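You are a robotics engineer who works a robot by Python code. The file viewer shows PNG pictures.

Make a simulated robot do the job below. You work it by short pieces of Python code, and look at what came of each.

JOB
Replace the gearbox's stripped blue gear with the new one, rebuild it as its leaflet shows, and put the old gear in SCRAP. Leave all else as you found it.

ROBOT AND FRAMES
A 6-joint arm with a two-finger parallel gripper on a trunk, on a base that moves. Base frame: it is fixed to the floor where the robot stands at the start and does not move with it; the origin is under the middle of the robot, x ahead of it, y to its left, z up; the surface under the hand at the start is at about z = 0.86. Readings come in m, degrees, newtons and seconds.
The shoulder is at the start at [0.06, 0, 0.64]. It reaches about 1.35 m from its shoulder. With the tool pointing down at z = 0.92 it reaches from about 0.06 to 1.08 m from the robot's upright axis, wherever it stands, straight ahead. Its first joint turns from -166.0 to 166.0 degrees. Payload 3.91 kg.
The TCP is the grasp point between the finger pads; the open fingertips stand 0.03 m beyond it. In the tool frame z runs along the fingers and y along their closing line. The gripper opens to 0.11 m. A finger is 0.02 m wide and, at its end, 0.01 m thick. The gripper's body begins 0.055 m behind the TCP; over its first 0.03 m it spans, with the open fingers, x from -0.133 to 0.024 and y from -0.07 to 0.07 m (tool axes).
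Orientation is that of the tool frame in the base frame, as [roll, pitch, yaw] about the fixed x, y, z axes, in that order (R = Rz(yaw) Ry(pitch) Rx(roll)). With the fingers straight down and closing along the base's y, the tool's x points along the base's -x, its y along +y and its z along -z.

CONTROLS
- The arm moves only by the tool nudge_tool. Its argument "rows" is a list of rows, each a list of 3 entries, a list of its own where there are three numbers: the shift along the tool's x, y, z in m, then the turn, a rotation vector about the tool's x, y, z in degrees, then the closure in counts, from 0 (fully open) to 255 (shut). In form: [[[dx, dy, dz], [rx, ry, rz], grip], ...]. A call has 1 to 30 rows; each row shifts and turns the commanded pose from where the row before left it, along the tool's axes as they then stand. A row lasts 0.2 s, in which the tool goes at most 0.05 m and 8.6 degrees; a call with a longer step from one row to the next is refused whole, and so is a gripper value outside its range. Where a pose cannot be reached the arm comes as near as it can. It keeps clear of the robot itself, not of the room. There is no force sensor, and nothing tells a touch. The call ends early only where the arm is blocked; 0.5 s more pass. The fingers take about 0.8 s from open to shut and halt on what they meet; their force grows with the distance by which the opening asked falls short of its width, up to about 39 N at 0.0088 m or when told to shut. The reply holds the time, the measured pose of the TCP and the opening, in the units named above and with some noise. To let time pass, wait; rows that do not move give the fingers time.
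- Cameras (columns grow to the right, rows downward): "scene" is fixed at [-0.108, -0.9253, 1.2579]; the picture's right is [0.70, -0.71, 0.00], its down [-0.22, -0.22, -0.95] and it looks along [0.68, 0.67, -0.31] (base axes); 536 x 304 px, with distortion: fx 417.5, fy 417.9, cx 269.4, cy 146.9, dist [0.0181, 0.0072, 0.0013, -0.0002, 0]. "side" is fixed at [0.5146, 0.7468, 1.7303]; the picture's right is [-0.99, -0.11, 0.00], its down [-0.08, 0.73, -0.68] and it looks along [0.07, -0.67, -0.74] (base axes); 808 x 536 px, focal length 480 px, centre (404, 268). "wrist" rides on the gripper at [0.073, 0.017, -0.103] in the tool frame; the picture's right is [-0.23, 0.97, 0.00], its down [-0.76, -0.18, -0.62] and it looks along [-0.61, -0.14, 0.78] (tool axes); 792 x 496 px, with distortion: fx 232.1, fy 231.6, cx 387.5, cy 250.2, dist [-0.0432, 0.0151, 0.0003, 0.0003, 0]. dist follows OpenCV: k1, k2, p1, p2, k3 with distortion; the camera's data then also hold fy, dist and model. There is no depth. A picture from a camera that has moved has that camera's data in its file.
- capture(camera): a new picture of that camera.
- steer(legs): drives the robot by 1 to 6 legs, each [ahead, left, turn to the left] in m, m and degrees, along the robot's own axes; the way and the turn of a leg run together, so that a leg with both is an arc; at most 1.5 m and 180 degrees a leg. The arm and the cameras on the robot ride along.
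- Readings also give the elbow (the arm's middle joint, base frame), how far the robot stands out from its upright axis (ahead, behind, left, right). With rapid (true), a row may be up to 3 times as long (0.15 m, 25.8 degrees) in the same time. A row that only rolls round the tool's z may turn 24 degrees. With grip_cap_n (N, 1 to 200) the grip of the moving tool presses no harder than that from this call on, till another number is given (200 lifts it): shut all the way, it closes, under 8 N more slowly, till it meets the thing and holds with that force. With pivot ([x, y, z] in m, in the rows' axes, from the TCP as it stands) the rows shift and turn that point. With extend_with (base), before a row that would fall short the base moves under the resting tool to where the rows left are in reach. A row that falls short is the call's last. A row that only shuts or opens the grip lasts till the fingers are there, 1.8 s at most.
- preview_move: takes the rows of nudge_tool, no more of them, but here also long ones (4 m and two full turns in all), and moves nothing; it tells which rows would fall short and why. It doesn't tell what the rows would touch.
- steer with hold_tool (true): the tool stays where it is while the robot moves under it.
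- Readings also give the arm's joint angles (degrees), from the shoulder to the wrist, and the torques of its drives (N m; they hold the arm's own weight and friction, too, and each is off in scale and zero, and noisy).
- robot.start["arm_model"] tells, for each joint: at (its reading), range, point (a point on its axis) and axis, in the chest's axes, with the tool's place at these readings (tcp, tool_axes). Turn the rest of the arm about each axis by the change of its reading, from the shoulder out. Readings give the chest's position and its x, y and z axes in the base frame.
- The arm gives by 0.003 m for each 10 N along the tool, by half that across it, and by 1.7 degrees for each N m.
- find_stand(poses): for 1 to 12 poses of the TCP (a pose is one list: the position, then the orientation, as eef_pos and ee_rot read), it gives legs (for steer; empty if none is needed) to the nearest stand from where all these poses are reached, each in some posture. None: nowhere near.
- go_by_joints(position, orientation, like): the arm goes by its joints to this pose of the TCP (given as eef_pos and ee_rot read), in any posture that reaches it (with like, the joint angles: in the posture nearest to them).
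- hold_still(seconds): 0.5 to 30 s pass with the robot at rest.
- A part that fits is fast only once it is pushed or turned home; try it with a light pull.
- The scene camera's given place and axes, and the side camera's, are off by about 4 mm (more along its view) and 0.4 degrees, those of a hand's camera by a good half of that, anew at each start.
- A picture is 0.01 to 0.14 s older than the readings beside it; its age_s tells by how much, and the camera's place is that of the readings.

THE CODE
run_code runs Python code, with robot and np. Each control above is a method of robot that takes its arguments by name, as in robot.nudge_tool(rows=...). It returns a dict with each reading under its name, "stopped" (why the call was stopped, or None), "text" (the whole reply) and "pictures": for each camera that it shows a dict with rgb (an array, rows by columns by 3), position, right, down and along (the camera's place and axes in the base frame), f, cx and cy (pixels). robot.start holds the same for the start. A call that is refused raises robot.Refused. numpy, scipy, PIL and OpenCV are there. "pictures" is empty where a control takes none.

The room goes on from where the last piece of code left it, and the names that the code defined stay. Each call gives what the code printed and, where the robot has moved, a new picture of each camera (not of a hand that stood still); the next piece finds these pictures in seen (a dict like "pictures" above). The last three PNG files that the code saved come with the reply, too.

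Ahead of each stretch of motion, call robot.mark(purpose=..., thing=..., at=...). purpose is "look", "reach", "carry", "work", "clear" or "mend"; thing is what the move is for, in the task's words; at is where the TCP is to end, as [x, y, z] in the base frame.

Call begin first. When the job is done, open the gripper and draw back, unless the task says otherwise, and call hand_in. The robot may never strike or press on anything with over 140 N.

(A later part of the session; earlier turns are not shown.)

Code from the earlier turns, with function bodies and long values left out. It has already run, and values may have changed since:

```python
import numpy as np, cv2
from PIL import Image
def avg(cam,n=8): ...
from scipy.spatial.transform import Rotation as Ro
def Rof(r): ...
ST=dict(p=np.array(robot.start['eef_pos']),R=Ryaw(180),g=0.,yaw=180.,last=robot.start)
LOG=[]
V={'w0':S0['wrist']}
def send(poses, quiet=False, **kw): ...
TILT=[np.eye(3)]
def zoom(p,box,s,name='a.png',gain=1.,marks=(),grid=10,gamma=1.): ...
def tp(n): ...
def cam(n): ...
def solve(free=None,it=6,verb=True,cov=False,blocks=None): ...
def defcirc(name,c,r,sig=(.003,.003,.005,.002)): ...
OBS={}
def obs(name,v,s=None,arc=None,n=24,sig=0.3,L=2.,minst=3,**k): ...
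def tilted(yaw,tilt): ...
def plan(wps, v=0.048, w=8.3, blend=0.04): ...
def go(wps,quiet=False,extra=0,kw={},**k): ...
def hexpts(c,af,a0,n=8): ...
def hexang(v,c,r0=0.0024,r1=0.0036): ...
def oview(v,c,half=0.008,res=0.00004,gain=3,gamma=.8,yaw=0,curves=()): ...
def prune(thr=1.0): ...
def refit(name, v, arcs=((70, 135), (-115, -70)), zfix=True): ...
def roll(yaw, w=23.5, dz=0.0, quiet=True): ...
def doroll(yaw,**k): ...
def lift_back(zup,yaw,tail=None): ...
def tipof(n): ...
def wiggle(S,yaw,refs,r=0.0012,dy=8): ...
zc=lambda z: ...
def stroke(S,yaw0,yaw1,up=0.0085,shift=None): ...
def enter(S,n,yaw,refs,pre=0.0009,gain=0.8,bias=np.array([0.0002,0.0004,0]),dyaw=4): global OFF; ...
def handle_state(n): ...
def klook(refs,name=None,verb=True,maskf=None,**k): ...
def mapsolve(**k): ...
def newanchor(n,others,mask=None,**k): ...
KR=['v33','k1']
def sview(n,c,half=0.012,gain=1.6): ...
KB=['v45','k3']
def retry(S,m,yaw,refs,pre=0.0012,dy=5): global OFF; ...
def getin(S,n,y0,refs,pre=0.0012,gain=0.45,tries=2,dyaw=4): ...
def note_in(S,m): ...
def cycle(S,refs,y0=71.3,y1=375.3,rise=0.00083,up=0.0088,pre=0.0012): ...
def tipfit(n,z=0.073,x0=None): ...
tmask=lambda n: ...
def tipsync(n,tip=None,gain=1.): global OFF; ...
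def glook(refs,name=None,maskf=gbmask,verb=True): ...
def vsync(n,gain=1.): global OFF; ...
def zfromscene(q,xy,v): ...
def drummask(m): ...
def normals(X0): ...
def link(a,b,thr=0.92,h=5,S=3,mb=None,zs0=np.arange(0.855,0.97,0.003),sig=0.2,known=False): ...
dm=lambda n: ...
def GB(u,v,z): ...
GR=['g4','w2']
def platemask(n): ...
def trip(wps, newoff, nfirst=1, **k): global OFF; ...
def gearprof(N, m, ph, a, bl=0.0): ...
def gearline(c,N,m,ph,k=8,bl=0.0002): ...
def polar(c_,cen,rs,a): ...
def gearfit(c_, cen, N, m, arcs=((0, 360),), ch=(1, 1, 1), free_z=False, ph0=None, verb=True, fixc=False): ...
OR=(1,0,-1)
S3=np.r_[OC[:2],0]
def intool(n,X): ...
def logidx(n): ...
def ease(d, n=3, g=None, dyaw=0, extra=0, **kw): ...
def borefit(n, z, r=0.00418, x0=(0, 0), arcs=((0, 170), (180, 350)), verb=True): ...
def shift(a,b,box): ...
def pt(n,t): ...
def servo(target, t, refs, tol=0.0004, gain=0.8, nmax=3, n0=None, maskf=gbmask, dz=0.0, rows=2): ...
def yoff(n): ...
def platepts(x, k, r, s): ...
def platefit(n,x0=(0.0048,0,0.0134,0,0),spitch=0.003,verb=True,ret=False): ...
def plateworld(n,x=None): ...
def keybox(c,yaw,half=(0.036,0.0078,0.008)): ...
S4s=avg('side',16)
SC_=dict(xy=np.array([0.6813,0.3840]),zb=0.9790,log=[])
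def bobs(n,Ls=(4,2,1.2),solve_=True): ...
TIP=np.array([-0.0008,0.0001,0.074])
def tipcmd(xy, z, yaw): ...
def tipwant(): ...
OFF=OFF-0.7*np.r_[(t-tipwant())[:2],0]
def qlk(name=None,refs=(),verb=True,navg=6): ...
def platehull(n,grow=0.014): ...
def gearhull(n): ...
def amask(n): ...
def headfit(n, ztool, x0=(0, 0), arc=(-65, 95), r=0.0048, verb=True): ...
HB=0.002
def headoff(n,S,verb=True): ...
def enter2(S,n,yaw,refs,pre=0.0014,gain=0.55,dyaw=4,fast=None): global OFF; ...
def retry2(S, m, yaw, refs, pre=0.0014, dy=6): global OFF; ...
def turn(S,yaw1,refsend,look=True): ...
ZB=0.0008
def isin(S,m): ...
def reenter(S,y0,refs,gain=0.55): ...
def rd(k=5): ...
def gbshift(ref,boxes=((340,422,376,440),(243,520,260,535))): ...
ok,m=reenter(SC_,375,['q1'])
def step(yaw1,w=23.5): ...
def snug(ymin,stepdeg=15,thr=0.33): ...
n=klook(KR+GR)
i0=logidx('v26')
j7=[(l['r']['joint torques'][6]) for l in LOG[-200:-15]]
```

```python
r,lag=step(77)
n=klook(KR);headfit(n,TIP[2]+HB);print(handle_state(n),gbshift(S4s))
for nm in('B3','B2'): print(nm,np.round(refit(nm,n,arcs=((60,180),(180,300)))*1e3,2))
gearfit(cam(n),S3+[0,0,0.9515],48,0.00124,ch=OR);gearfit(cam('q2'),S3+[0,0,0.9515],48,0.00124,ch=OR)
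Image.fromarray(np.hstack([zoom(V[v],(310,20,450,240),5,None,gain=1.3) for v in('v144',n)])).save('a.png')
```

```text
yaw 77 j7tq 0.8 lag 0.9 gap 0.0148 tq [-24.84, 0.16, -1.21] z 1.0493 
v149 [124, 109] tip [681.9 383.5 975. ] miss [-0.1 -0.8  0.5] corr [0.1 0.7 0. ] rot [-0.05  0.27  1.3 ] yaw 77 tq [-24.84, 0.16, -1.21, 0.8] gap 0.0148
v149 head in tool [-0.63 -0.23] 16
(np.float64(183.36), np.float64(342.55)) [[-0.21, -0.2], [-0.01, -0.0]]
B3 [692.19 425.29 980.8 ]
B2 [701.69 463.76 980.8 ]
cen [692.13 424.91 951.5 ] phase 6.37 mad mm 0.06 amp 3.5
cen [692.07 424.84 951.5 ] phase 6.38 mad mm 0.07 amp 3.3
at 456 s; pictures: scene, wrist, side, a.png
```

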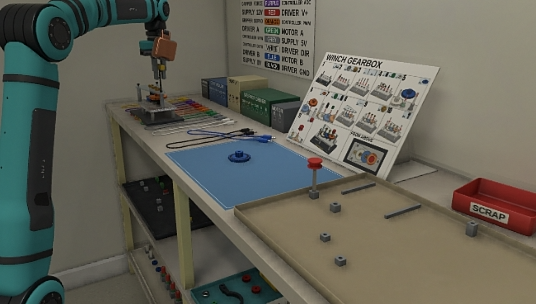

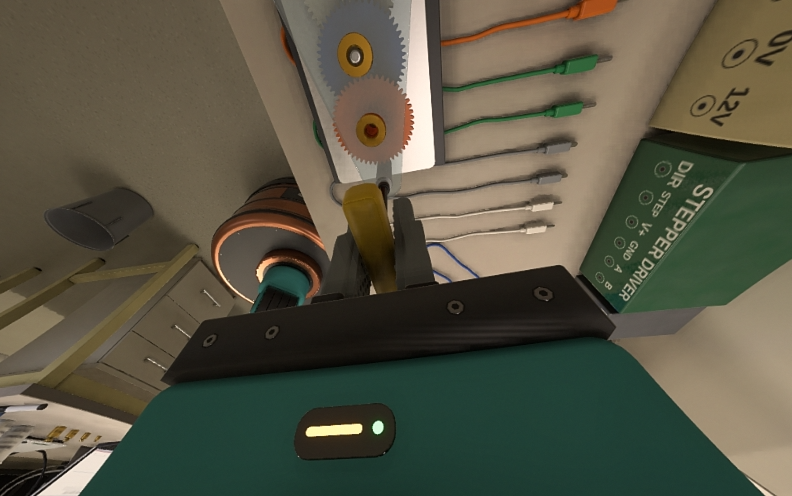

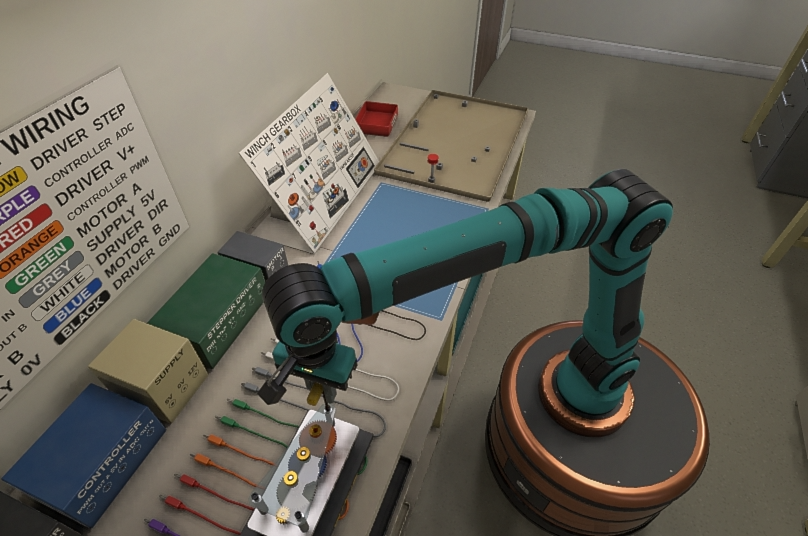

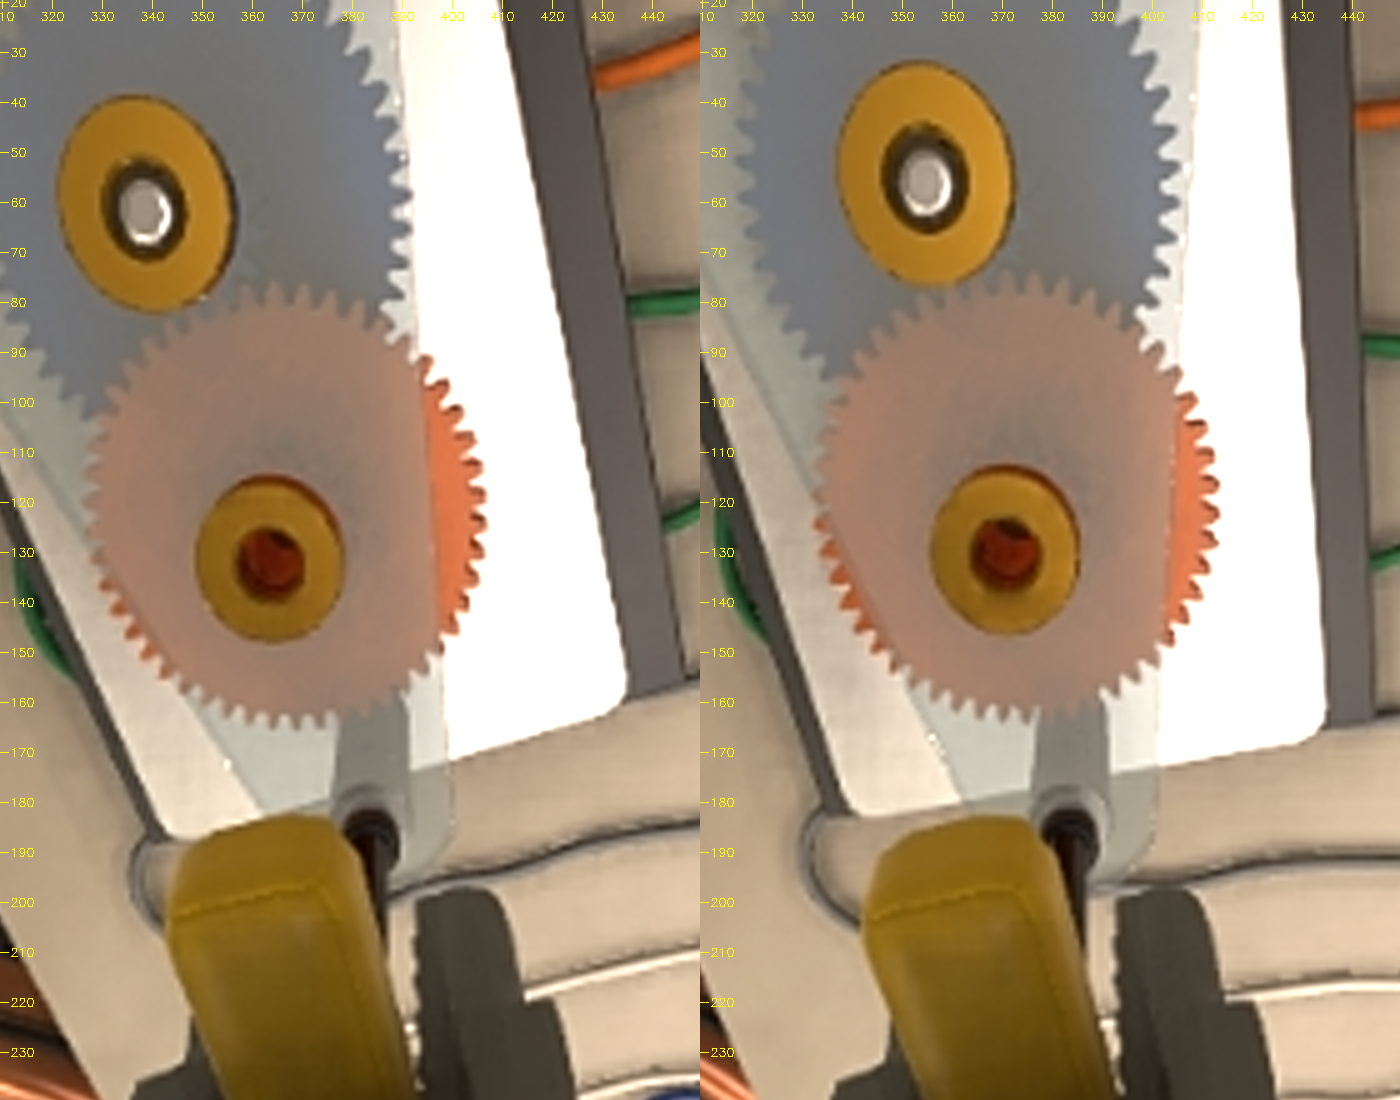

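```python
for v in('k4','k5'): print(v,V[v]['rot'][2]%360,V[v]['eef'])
SB_=dict(xy=np.array([0.6871,0.5519]),zb=0.9790,log=[]);SA_=dict(xy=np.array([0.7563,0.5344]),zb=0.9790,log=[])
def tonext(S,yaw,via):
    global OFF
    y=ST['yaw'];w=ST['want'].copy()
    go([(w+[0,0,0.002],y+3,255,0.004),(w+[0,0,0.012],y+3,255,0.008),(w+[0,0,0.026],y+12,255,0.012),(tipcmd(S['xy'],1.002,yaw),via,255)],quiet=True,blend=0.003)
    doroll(yaw)
robot.mark(purpose='carry',thing='hex key',at=[0.6871,0.5519,1.072])
y=ST['yaw'];w=ST['want'].copy();tg=tipcmd(SB_['xy'],0.9965,378)
o=plan([(w+[0,0,0.002],y+3,255,0.004),(w+[0,0,0.012],y+3,255,0.008),(w+[0,0,0.026],y+12,255,0.012),(tg+[0,0,0.004],y+100,255),(tg,y+112,255)],blend=0.003)
def runthenroll(o,yaw):
    P=[(d[:3]+OFF,TILT[0]@tilted(d[3],d[5]),d[4]) for d in o];keep=ST['p'];ST['p']=P[-1][0];ST['yaw']=o[-1][3];P+=roll(yaw);ST['p']=keep
    assert len(P)<=30,len(P)
    r=send(P,quiet=True);ST['yaw']=yaw;ST['want']=ST['p']-OFF;return r
print(len(o));runthenroll(o,378)
n=qlk('q3',navg=16);headoff(n,SB_)
zoom(V[n],(200,0,792,300),2,'a.png',grid=50,gain=1.2,marks=[(OBS[k,n],(0,255,0)) for k in('B1','B2','B3')])
c=np.r_[SB_['xy'],0.9822];print(hexang(n,c))
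Image.fromarray(np.hstack([zoom(V[n],(368,160,398,200),12,None,gain=2.2,gamma=.8),oview(n,c,half=0.0096,res=0.00004,gain=3.5)])).save('b.png')
```

```text
k4 75.7 [0.7567 0.5356 1.0571]
k5 254.7 [0.7569 0.5343 1.0928]
16
q3 [] tip [687.7 550.6 995.9] miss [ 0.6 -1.3 -0.6] corr [-0.3 -1.2 -0.3] yaw 378 tq [-27.3, -0.14, -0.14, 0.32] gap 0.0148
q3 map [-0.83 -1.17 92.94] seen [-1.54 -0.6 ]
(array([44., 51., 57., 57., 56., 53., 52.]), array([0.3, 0.4, 0.7, 0.9, 1. , 1. , 1. ]), array([17., 17., 17., 19., 20., 23., 26.], dtype=float32))
Traceback (most recent call last):
  File "code155", line 19, in <module>
    Image.fromarray(np.hstack([zoom(V[n],(368,160,398,200),12,None,gain=2.2,gamma=.8),oview(n,c,half=0.0096,res=0.00004,gain=3.5)])).save('b.png')
                    ~~~~~~~~~^^^^^^^^^^^^^^^^^^^^^^^^^^^^^^^^^^^^^^^^^^^^^^^^^^^^^^^^^^^^^^^^^^^^^^^^^^^^^^^^^^^^^^^^^^^^^^^^^^^^^^
ValueError: all the input array dimensions except for the concatenation axis must match exactly, but along dimension 0, the array at index 0 has size 480 and the array at index 1 has size 479
at 461 s; pictures: scene, wrist, side, a.png
```

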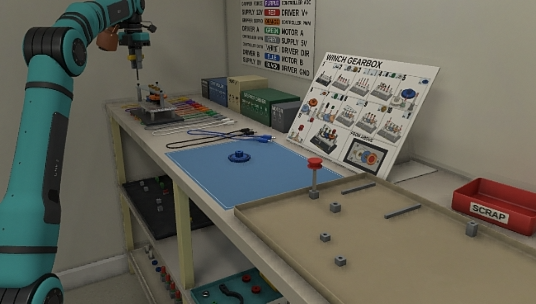

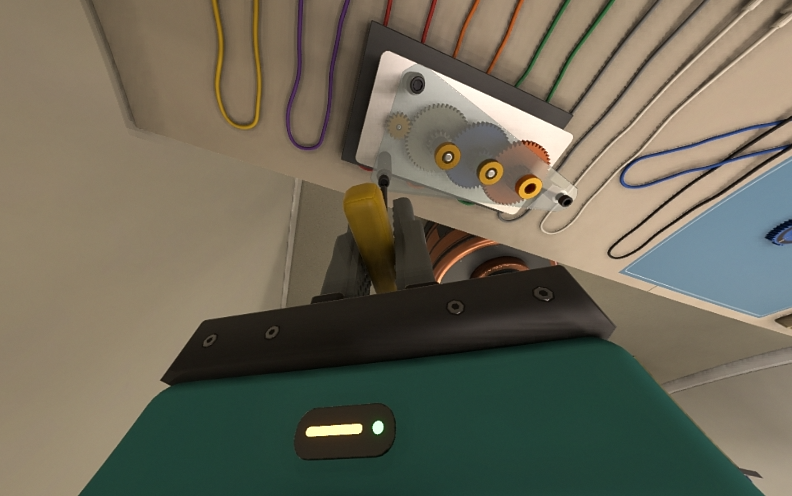

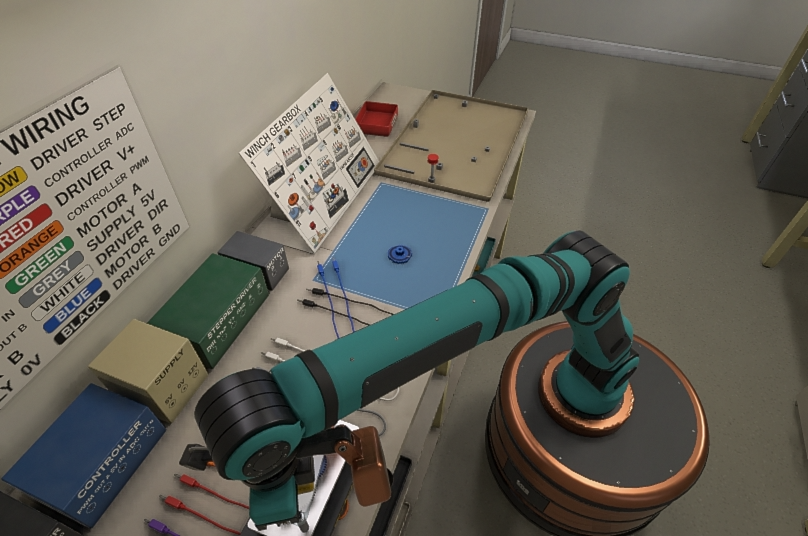

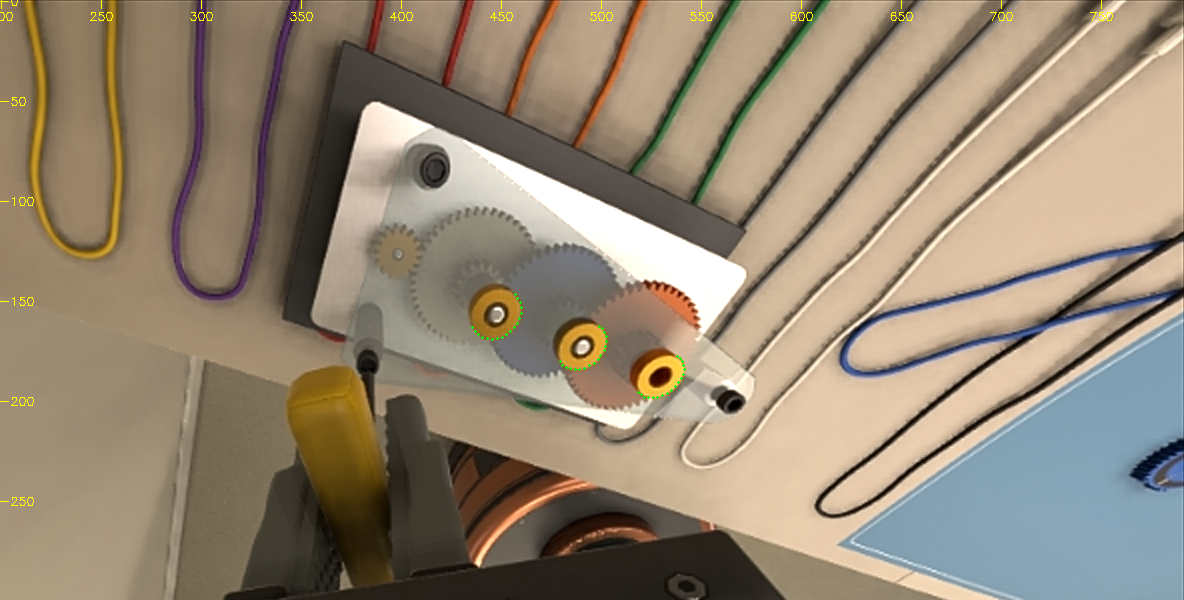

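```python
cB=np.r_[SB_['xy'],0.9820];cA=np.r_[SA_['xy'],0.9820]
defcirc('hA',cA,0.0049);defcirc('hB',cB,0.0049)
xA=refit('hA','q3',arcs=((0,170),(180,350)));print('A',np.round(xA*1e3,2),hexang('q3',xA))
i=logidx('v58');print([ (round(Ro.from_matrix(l['R']).as_euler('xyz',degrees=True)[2]%360,1),l['n']) for l in LOG[i-2:i+3]])
i=logidx('v70');print([ (round(Ro.from_matrix(l['R']).as_euler('xyz',degrees=True)[2]%360,1),l['n']) for l in LOG[i-1:i+4]])
ims=[oview(v,c,half=0.008,res=0.00004,gain=g,curves=[hexpts(c,0.0052,a,5)])[:398,:398] for v,c,g,a in(('q3',xA,2.5,41),('q3',cB,4,48),('k4',cB,3,48),('v134',cB,3.5,48))]
Image.fromarray(np.hstack(ims)).save('a.png')
zoom(V['q3'],(368,160,398,200),14,'b.png',gain=2.5,gamma=.8);
```

```text
A [755.98 533.45 982.  ] (array([19., 20., 20., 19., 13., 52., 44.]), array([2.2, 2.9, 2.5, 1.4, 0.4, 0.3, 0.4]), array([39., 32., 27., 28., 35., 46., 54.], dtype=float32))
[(np.float64(82.0), 16), (np.float64(82.0), 6), (np.float64(262.0), 9), (np.float64(135.0), 9), (np.float64(75.3), 10)]
[(np.float64(80.0), 16), (np.float64(80.0), 6), (np.float64(254.7), 9), (np.float64(254.7), 5), (np.float64(254.7), 30)]
at 461 s; pictures: a.png, b.png
```

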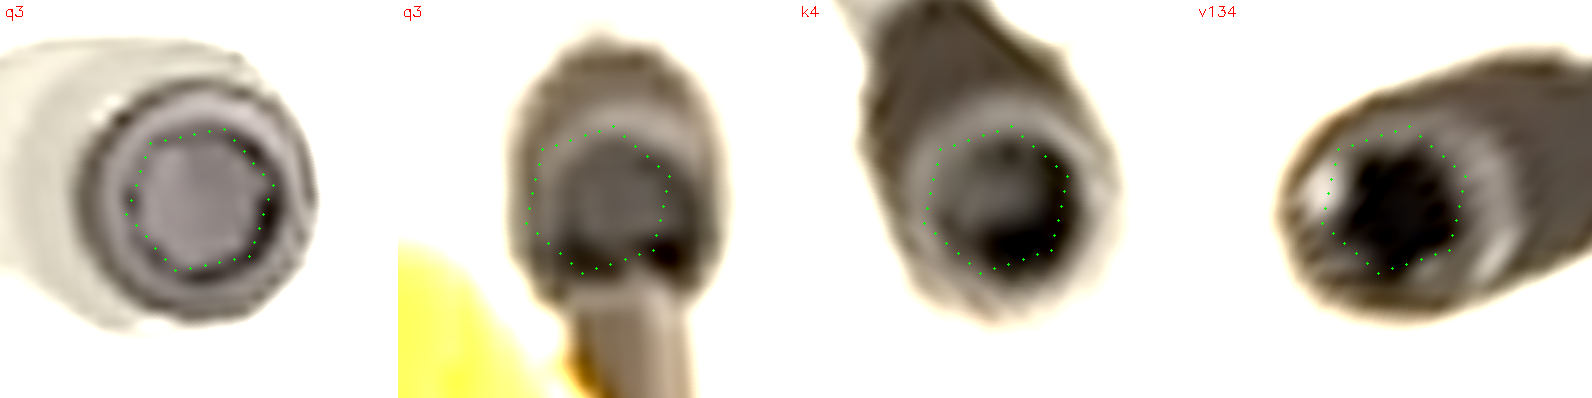

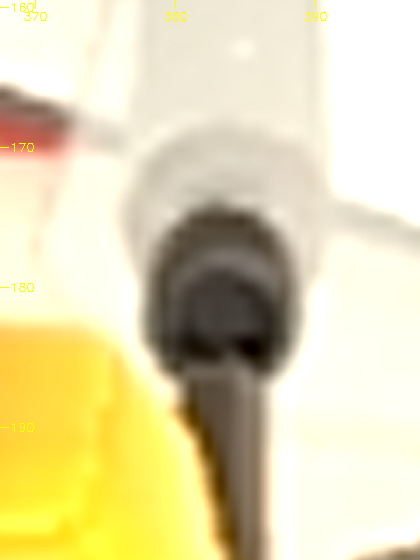

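```python
D_=[]
for v,zb in(('v136',0.9783),('v139',0.9775),('v142',0.9767),('v145',0.9759)):
    t,x=headoff(v,dict(xy=np.array([0.68115,0.3836]),zb=zb));D_.append(x-t[:2])
HBIAS=np.mean(D_,0);print('hover bias',HBIAS*1e3)
def laterr(n,S):
    # world vector from the tip to the screw's axis, as seen
    t,x=headoff(n,S,verb=False);p,R=tp(n);return R@np.r_[x-HBIAS-TIP[:2],0]
def enter3(S,n,yaw,pre=0.0014,gain=0.6,dyaw=4,fast=False,first=False):
    global OFF
    e=laterr(n,S);t=tipof(n);axis=t+e;print('  to axis',np.round(e[:2]*1e3,2),'axis',np.round(axis[:2]*1e3,2))
    S['xy']=axis[:2] if first else 0.5*(S['xy']+axis[:2])
    miss=(np.r_[S['xy'],0]-e)-tipwant();miss[2]=t[2]-ZB-tipwant()[2]
    OFF=OFF-gain*miss*[1,1,.4]
    zb=S['zb'];xy=S['xy'];T=lambda z:tipcmd(xy,z,yaw)
    go(([(T(zb+0.008),yaw,255,0.005)] if fast else [])+[(T(zb+0.0052),yaw+dyaw*.5,255,0.002),(T(zb+0.0025),yaw-dyaw,255,0.0012),(T(zb-pre),yaw,255,0.002)],quiet=True,blend=0.0003,w=5)
    m=qlk();S['seen']=headfit(m,TIP[2]+HB);return m
robot.mark(purpose='work',thing='screw',at=[0.6871,0.5519,1.052])
m=enter3(SB_,'q3',379,gain=0.85,fast=True,first=True,dyaw=5)
Image.fromarray(np.hstack([zoom(V[v],(368,168,398,208),12,None,gain=2.2,gamma=.8) for v in('v134','v137',m)])).save('a.png')
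```

```text
v136 map [-0.3   2.11 83.96] seen [-0.46  1.81]
v139 map [-0.59  0.95 85.4 ] seen [-0.77  0.6 ]
v142 map [-0.75  0.27 83.77] seen [-0.93  0.02]
v145 map [-0.61  0.35 84.94] seen [-0.84  0.01]
hover bias [-0.1883 -0.3058]
  to axis [-0.65  0.21] axis [687.01 550.81]
v151 [] tip [686.7 550.5 979.9] miss [-0.3 -0.3  2.3] corr [-0.  -1.3 -0.3] yaw 379.0 tq [-23.87, -0.51, -0.04, 0.41] gap 0.0148
v151 head in tool [-0.61 -0.47] 16
at 463 s; pictures: scene, wrist, side, a.png
```

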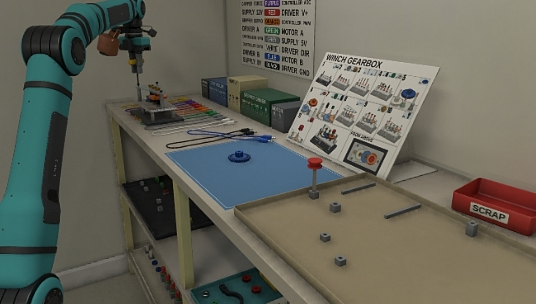

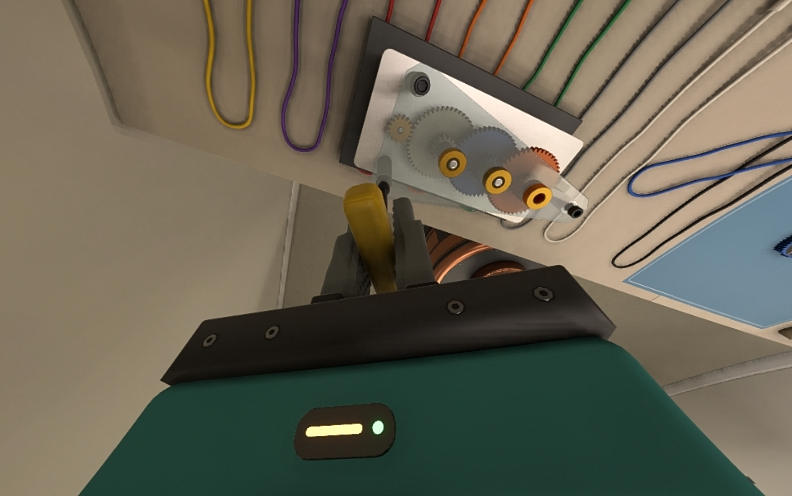

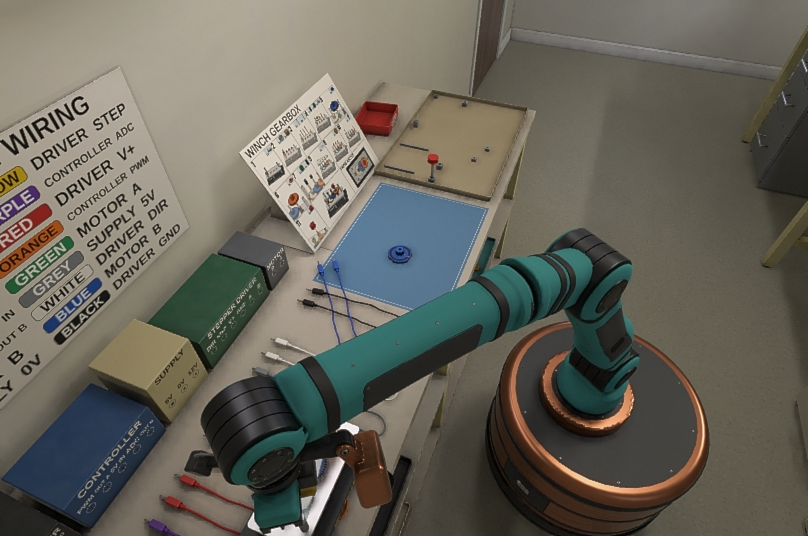

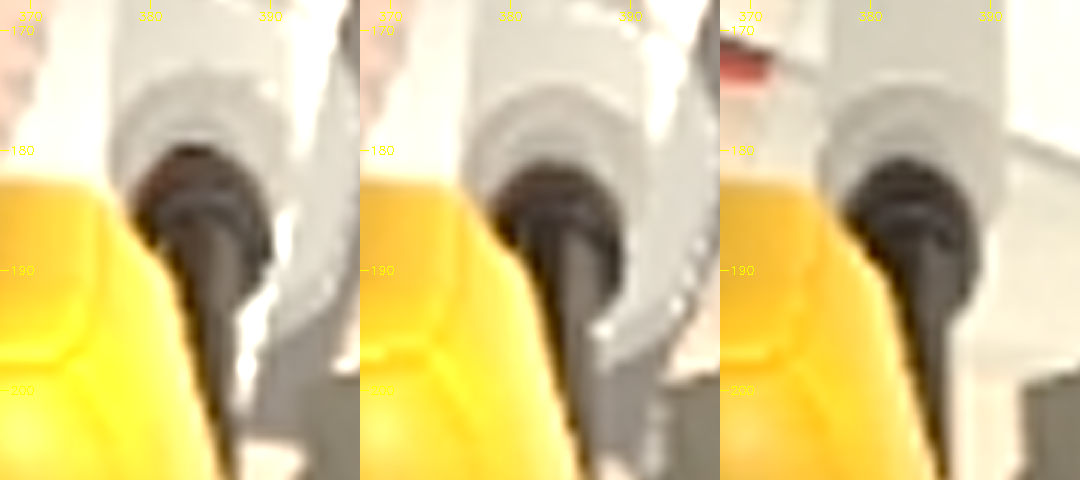

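```python
def retry3(S,m,yaw,pre=0.0014,dy=7):
    T=lambda z:tipcmd(S['xy'],z,yaw)
    go([(T(S['zb']+0.0075),yaw,255,0.004)],quiet=True);n=qlk()
    return enter3(S,n,yaw,pre=pre,gain=0.8,dyaw=dy)
def reenter3(S,y0,gain=0.55):
    lift_back(0.0098,y0);n=qlk()
    m=enter3(S,n,y0,gain=gain)
    if not isin(S,m): print('not in');m=retry3(S,m,y0)
    return isin(S,m),m
def rundown(S,y0,refs,n=4,first_in=True):
    for k in range(n):
        if S['zb']-0.9751<0.0013: break
        if k or not first_in:
            ok,m=reenter3(S,y0)
            if not ok: return False
        m2=turn(S,y0-304,refs);z=tipof(m2)[2];S['log'].append(round(float(z),4));S['deg']=S.get('deg',0)+300
        exp=S['zb']-0.00083;S['zb']=0.5*(z+exp)
        if abs(z-exp)>0.0006 or ST['last']['joint torques'][6]>0.55: print('unexpected');return False
    return True
print(rundown(SB_,379,KB),SB_,gbshift(S4s,((340,422,376,440),)))
```

```text
v152 end of stroke: tip [686.98 551.65 978.3 ] tq [-26.5, -1.22, 0.61, 0.25] gap 0.0148
v152 head in tool [-0.67 -0.03] 16
v153 [] tip [687.5 550.9 987.5] miss [0.4 0.1 0.1] corr [ 0.1 -0.7  0.1] yaw 379 tq [-28.13, -0.02, -0.12, 0.3] gap 0.0148
  to axis [-0.59 -0.08] axis [686.87 550.78]
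v154 [] tip [686.8 550.5 978.8] miss [-0.2 -0.3  1.9] corr [ 0.6 -1.8  0.1] yaw 379.0 tq [-24.31, -0.57, 0.79, 0.27] gap 0.0148
v154 head in tool [-0.68 -0.34] 16
v155 end of stroke: tip [686.8  551.52 977.46] tq [-25.79, -0.98, 0.77, 0.27] gap 0.0148
v155 head in tool [-0.77  0.02] 16
v156 [] tip [686.5 549.2 986.2] miss [-0.4 -1.6 -0.4] corr [-0.  -1.6 -0.2] yaw 379 tq [-27.68, -0.04, -0.06, 0.32] gap 0.0148
  to axis [0.36 1.35] axis [686.89 550.53]
v157 [] tip [686.3 550.5 977.8] miss [-0.6 -0.1  1.8] corr [ 0.3 -1.6  0. ] yaw 379.0 tq [-24.4, 0.08, 0.74, 0.33] gap 0.0148
v157 head in tool [-0.66 -0.22] 16
v158 end of stroke: tip [686.92 551.47 976.61] tq [-26.26, -0.2, 0.52, 0.19] gap 0.0148
v158 head in tool [-0.68 -0.02] 16
v159 [] tip [687.  550.5 985.9] miss [ 0.1 -0.2  0.1] corr [-0.7 -1.8 -0.7] yaw 379 tq [-27.62, 0.26, 0.04, 0.29] gap 0.0148
  to axis [-0.06  0.31] axis [686.97 550.82]
v160 [] tip [686.6 550.7 976.8] miss [-0.3 -0.1  1.6] corr [ 0.3 -1.3 -0.2] yaw 379.0 tq [-25.72, -0.02, -0.78, 0.33] gap 0.0148
v160 head in tool [-0.75 -0.15] 16
v161 end of stroke: tip [686.95 551.44 975.73] tq [-26.19, -0.36, 0.35, 0.36] gap 0.0148
v161 head in tool [-0.66 -0.12] 16
True {'xy': array([0.6869, 0.5507]), 'zb': np.float64(0.9757509523907457), 'log': [0.9783, 0.9775, 0.9766, 0.9757], 'seen': array([-0.0007, -0.0001]), 'deg': 1200} [[-1.44, 4.46]]
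at 493 s; pictures: scene, wrist, side
```

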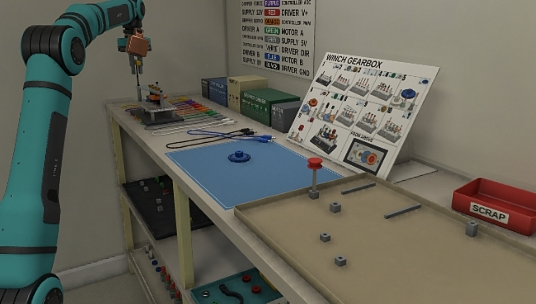

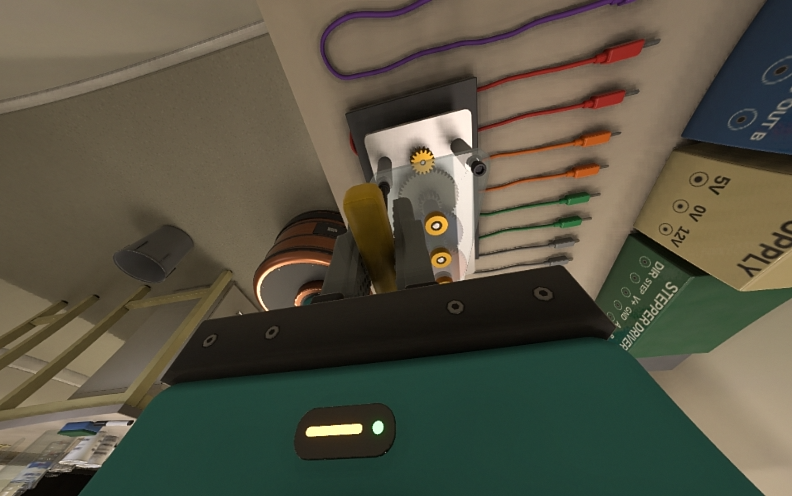

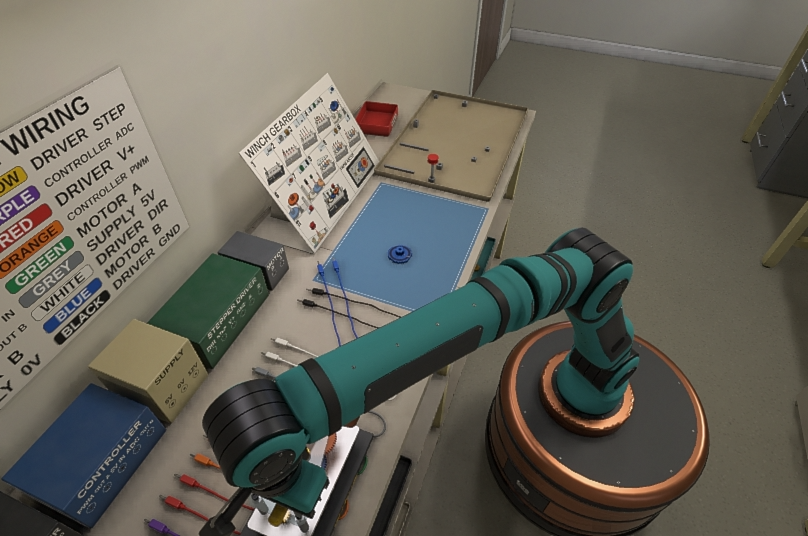

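```python
def finish(S,y0,ysafe):
    ok,m=reenter3(S,y0)
    if not ok: return False
    r,lag=step(ysafe)
    while ST['yaw']>58:
        tq=r['joint torques'][6]-0.286
        if tq>0.44 or r['finger_gap']>0.0156 or r['stopped'] or lag>1.1: return True
        r,lag=step(ST['yaw']-(24 if tq<0.22 else 15 if tq<0.36 else 9))
    return False
print(finish(SB_,379,170))
n=klook(KB);headfit(n,TIP[2]+HB);print(handle_state(n))
```

```text
v162 [] tip [687.1 550.5 985.1] miss [ 0.1 -0.3  0.1] corr [-0.3 -1.5 -0.5] yaw 379 tq [-27.47, 0.01, 0.08, 0.35] gap 0.0148
  to axis [-0.35  0.36] axis [686.72 550.82]
v163 [] tip [686.8 550.8 976.4] miss [0.  0.1 2. ] corr [ 0.4 -1.7  0.5] yaw 379.0 tq [-26.17, -0.05, -0.82, 0.34] gap 0.0148
v163 head in tool [-0.73 -0.2 ] 16
yaw 170 j7tq 0.19 lag 0.1 gap 0.0148 tq [-27.05, -0.34, -0.7] z 1.0492 
yaw 146 j7tq 0.27 lag -0.1 gap 0.0148 tq [-27.08, -0.16, -1.0] z 1.0499 
yaw 122 j7tq 0.46 lag 0.2 gap 0.0148 tq [-26.29, -0.41, -0.76] z 1.0499 
yaw 98 j7tq 0.67 lag 0.4 gap 0.0148 tq [-27.11, -0.39, -0.63] z 1.0499 
yaw 89 j7tq 0.85 lag 1.0 gap 0.0148 tq [-26.08, -0.58, -0.08] z 1.0498 
True
v164 [87, 92] tip [687.  551.5 975.1] miss [-0.5  0.4  0.7] corr [-1.   0.4 -0.6] rot [0.08 0.08 1.12] yaw 89 tq [-26.08, -0.58, -0.08, 0.85] gap 0.0148
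v164 head in tool [-0.54 -0.15] 16
(np.float64(183.33), np.float64(342.32))
at 504 s; pictures: scene, wrist, side
```

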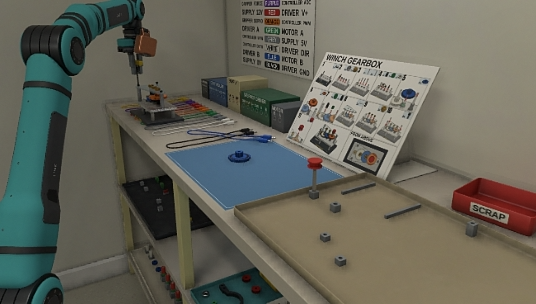

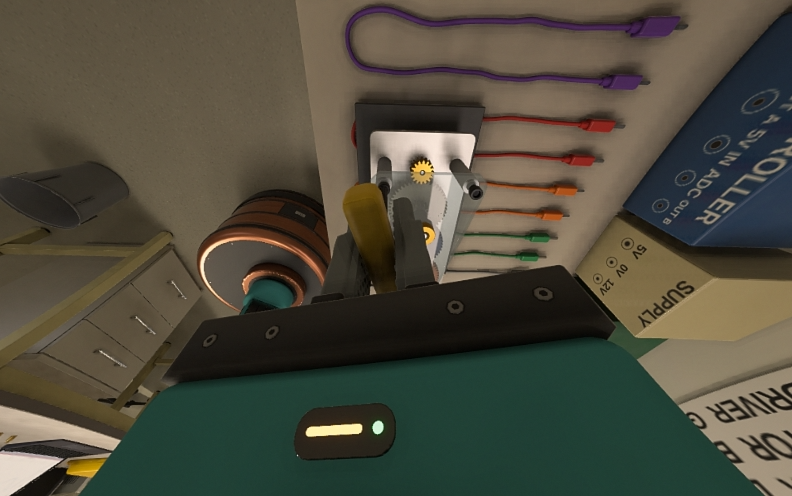

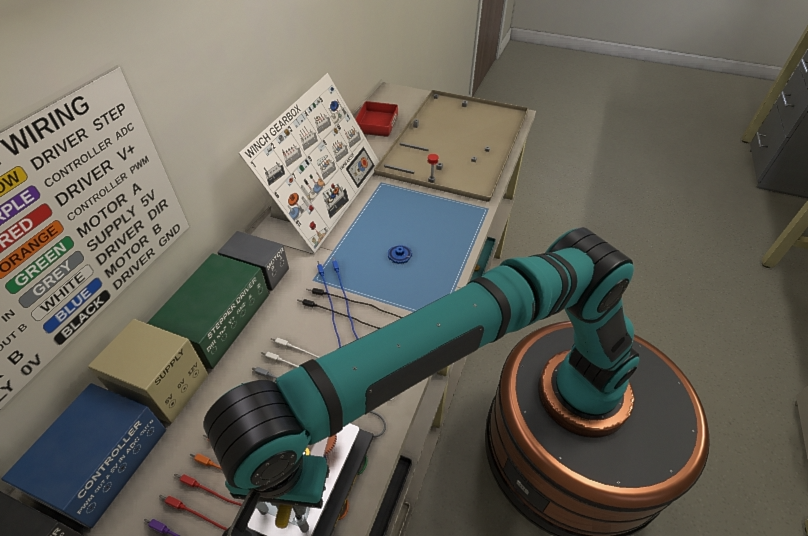

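```python
SA_['xy']=np.array([0.7560,0.5334])
robot.mark(purpose='carry',thing='hex key',at=[0.756,0.534,1.068])
y=ST['yaw'];w=ST['want'].copy();tg=tipcmd(SA_['xy'],0.993,377)
o=plan([(w+[0,0,0.002],y+3,255,0.004),(w+[0,0,0.012],y+3,255,0.008),(w+[0,0,0.021],y+10,255,0.012),(tg,y+50,255,0.025)],blend=0.003)
runthenroll(o,377)
n=qlk('q4',navg=16);headoff(n,SA_)
zoom(V[n],(200,0,792,320),2,'a.png',grid=50,gain=1.2,marks=[(OBS[k,n],(0,255,0)) for k in('B1','B2','B3') if len(OBS[k,n])])
zoom(V[n],(368,160,398,200),14,'b.png',gain=2.5,gamma=.8);
```

```text
q4 [] tip [755.3 533.9 994.5] miss [-0.7  0.5  1.5] corr [ 0.1 -1.4  0.4] yaw 377 tq [-27.57, -0.14, 0.04, 0.34] gap 0.0148
q4 map [-0.2   0.85 91.46] seen [-0.42  0.21]
at 509 s; pictures: scene, wrist, side, a.png, b.png
```

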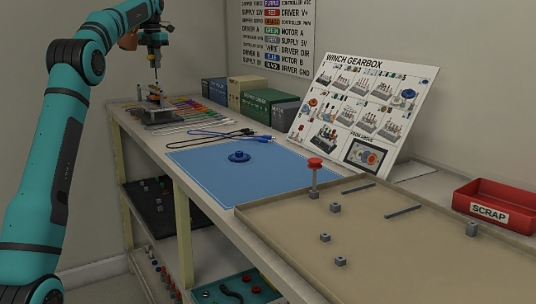

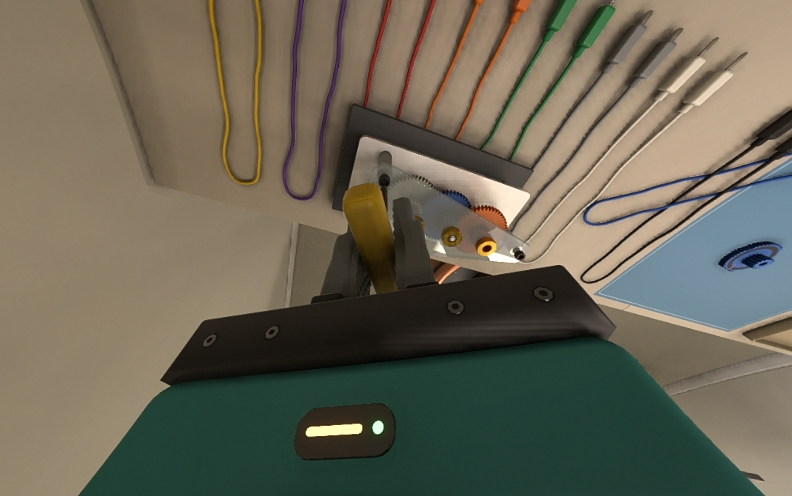

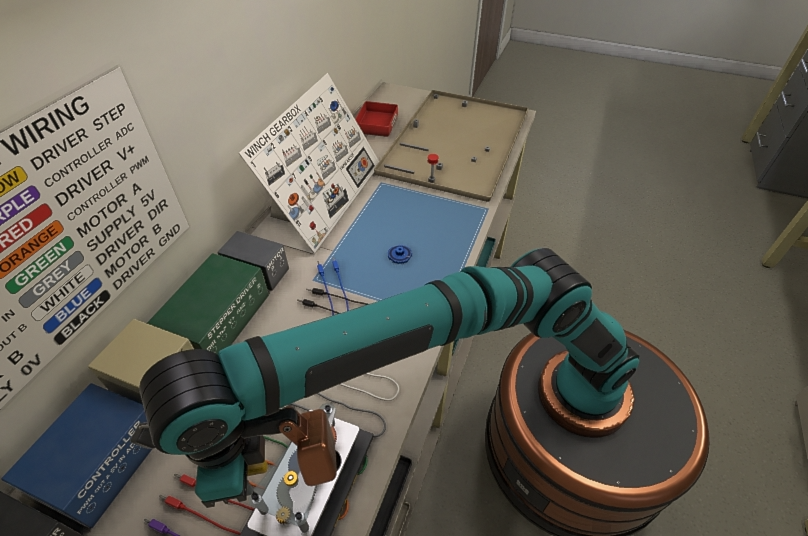

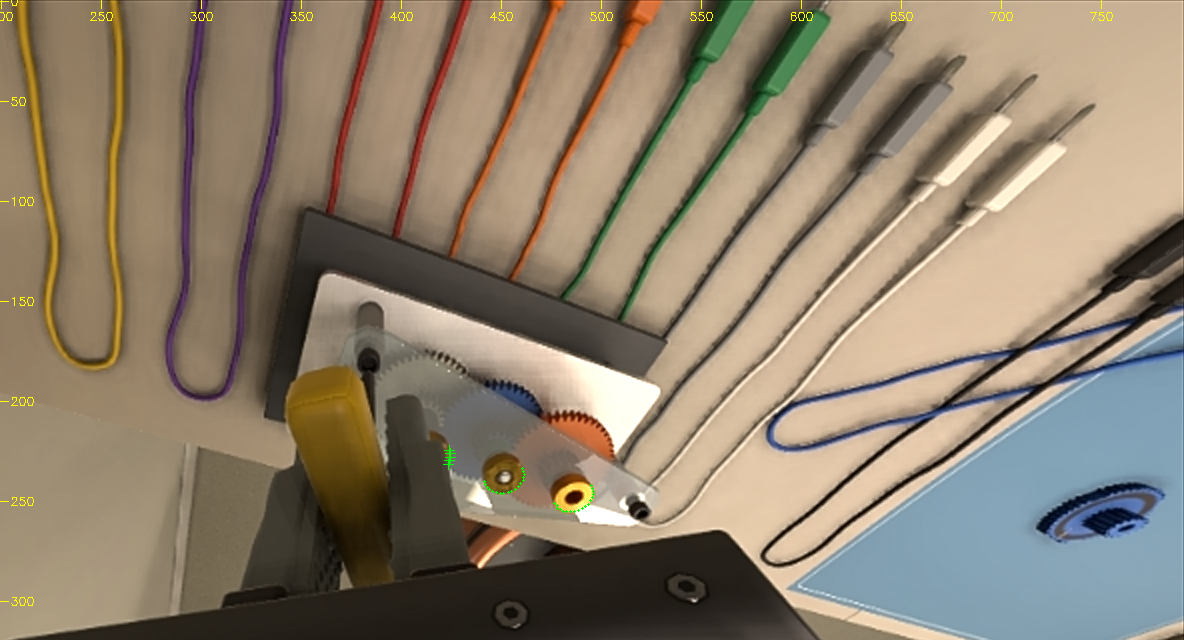

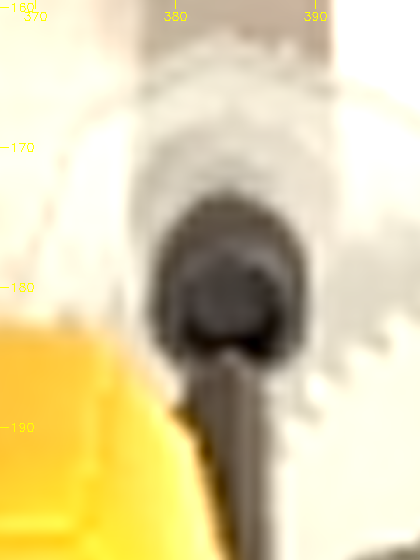

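```python
def bobs(n,Ls=(4,2,1.2),solve_=True):
    use=('B3','B2') if tp(n)[0][0]>0.74 and ST['yaw']>340 else ('B3','B2','B1')
    for L in Ls:
        for nm in use: obs(nm,n,arc=(80,280),n=18,L=L,ch=(0.5,0.3,-1),minst=2,sig=0.25)
        if solve_: solve(free=['v:'+n],verb=False,it=3)
robot.mark(purpose='work',thing='screw',at=[0.756,0.534,1.052])
m=enter3(SA_,'q4',377,gain=0.8,fast=True,first=True,dyaw=5)
zoom(V[m],(368,168,398,208),12,'a.png',gain=2.2,gamma=.8)
if isin(SA_,m) and -0.0011<SA_['seen'][0]<-0.0003: print(rundown(SA_,377,KB),SA_)
```

```text
to axis [ 0.67 -0.24] axis [755.95 533.62]
v166 [] tip [755.  532.9 979. ] miss [-1.  -0.7  1.4] corr [-1.1 -0.6  0.7] yaw 377.0 tq [-23.26, -0.27, 0.41, 0.38] gap 0.0148
v166 head in tool [-0.36 -0.23] 16
v167 end of stroke: tip [756.58 533.84 978.5 ] tq [-25.24, -0.11, 0.53, 0.31] gap 0.0148
v167 head in tool [-0.47 -0.16] 16
v168 [] tip [755.6 532.9 987.6] miss [-0.3 -0.7  0.2] corr [-0.7 -0.7  0.4] yaw 377 tq [-27.46, -0.06, 0.07, 0.28] gap 0.0148
  to axis [0.28 0.3 ] axis [755.9  533.21]
v169 [] tip [755.3 533.7 979.4] miss [-0.6  0.3  2.5] corr [-0.5 -0.3 -0.1] yaw 377.0 tq [-25.01, 0.51, -0.06, 0.37] gap 0.0148
v169 head in tool [-0.55 -0.17] 16
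v170 end of stroke: tip [756.56 533.76 977.68] tq [-26.84, -0.2, -0.89, 0.25] gap 0.0148
v170 head in tool [-0.55 -0.18] 16
v171 [] tip [755.8 533.5 987.1] miss [-0.2  0.1  0.4] corr [-1.1 -1.8  1.4] yaw 377 tq [-27.57, -0.15, 0.11, 0.39] gap 0.0148
  to axis [ 0.11 -0.22] axis [755.88 533.24]
v172 [] tip [755.7 533.4 978.2] miss [-0.2  0.   2. ] corr [-0.9 -0.5  0.1] yaw 377.0 tq [-24.99, -0.18, -0.26, 0.32] gap 0.0148
v172 head in tool [-0.6  -0.17] 16
v173 end of stroke: tip [756.51 533.81 976.78] tq [-27.78, -0.02, -0.61, 0.3] gap 0.0148
v173 head in tool [-0.56 -0.17] 16
v174 [] tip [755.8 533.6 986.2] miss [-0.1  0.3  0.2] corr [-0.5 -1.   0.2] yaw 377 tq [-27.61, -0.08, 0.05, 0.34] gap 0.0148
  to axis [ 0.1  -0.49] axis [755.87 533.16]
v175 [] tip [755.3 533.2 977.1] miss [-0.6 -0.1  1.7] corr [-0.  -1.6  0.2] yaw 377.0 tq [-26.37, -0.42, 0.24, 0.43] gap 0.0148
v175 head in tool [-0.61 -0.34] 16
v176 end of stroke: tip [756.5  533.67 976.04] tq [-28.1, -0.16, -0.97, 0.28] gap 0.0148
v176 head in tool [-0.47 -0.2 ] 16
True {'xy': array([0.7559, 0.5332]), 'zb': np.float64(0.9759889271417039), 'log': [0.9785, 0.9777, 0.9768, 0.976], 'seen': array([-0.0006, -0.0003]), 'deg': 1200}
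at 541 s; pictures: scene, wrist, side, a.png
```

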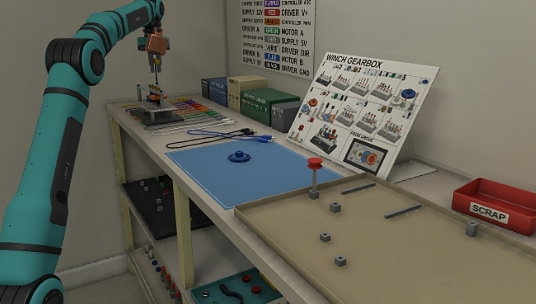

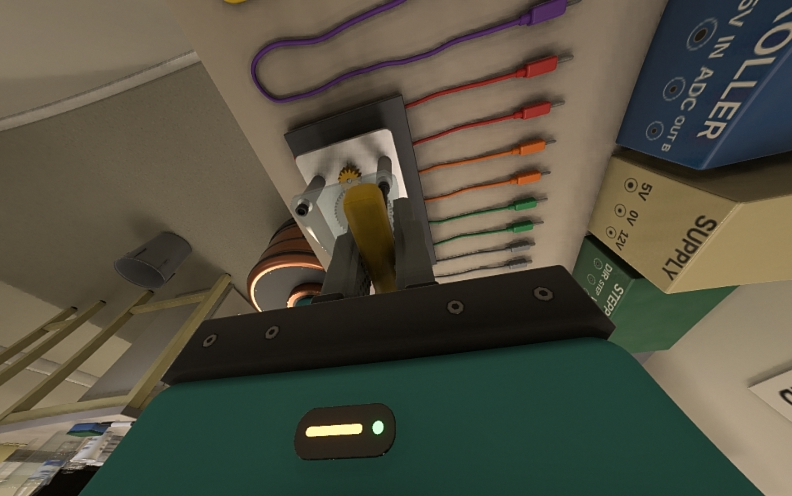

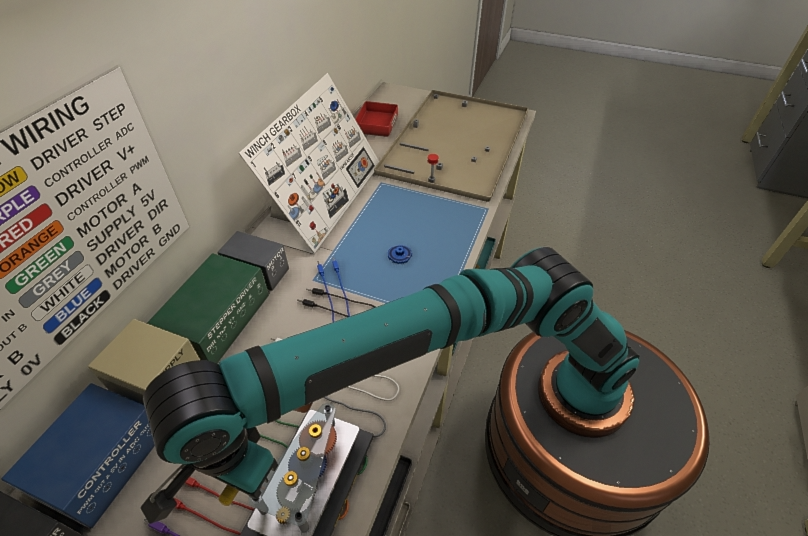

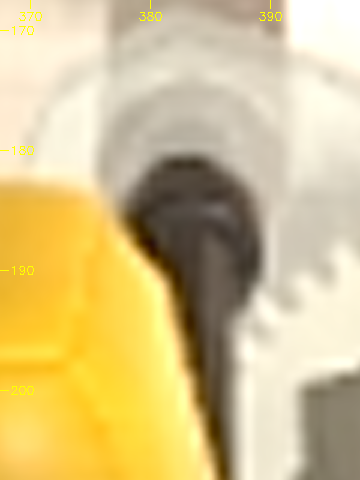

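```python
print(finish(SA_,377,145))
n=klook(KB);headfit(n,TIP[2]+HB);print(handle_state(n),gbshift(S4s,((340,422,376,440),)))
```

```text
v177 [] tip [756.7 533.2 986.1] miss [ 0.8 -0.1  0.9] corr [ 0.3 -1.6  0.5] yaw 377 tq [-26.93, 0.08, 0.16, 0.19] gap 0.0148
  to axis [-0.73 -0.23] axis [755.99 532.96]
v178 [] tip [755.5 532.7 976.4] miss [-0.5 -0.4  1.8] corr [-0.1 -0.9  0.4] yaw 377.0 tq [-26.95, -0.36, 0.84, 0.2] gap 0.0148
v178 head in tool [-0.34 -0.48] 16
yaw 145 j7tq 0.24 lag -0.1 gap 0.0148 tq [-27.58, -0.21, 0.07] z 1.0497 
yaw 121 j7tq 0.36 lag 0.1 gap 0.0148 tq [-27.39, -0.25, -0.47] z 1.0497 
yaw 97 j7tq 0.61 lag 0.4 gap 0.0148 tq [-25.51, -0.14, 0.35] z 1.0497 
yaw 82 j7tq 0.87 lag 0.7 gap 0.0148 tq [-25.09, -0.17, 0.27] z 1.0497 
True
v179 [84, 92] tip [756.  533.6 975.3] miss [-0.7  0.1  0.7] corr [-0.2  0.  -0.1] rot [0.13 0.3  0.82] yaw 82 tq [-25.09, -0.17, 0.27, 0.87] gap 0.0148
v179 head in tool [-0.25  0.28] 16
(np.float64(183.57), np.float64(342.37)) [[0.0, -0.02]]
at 552 s; pictures: scene, wrist, side
```

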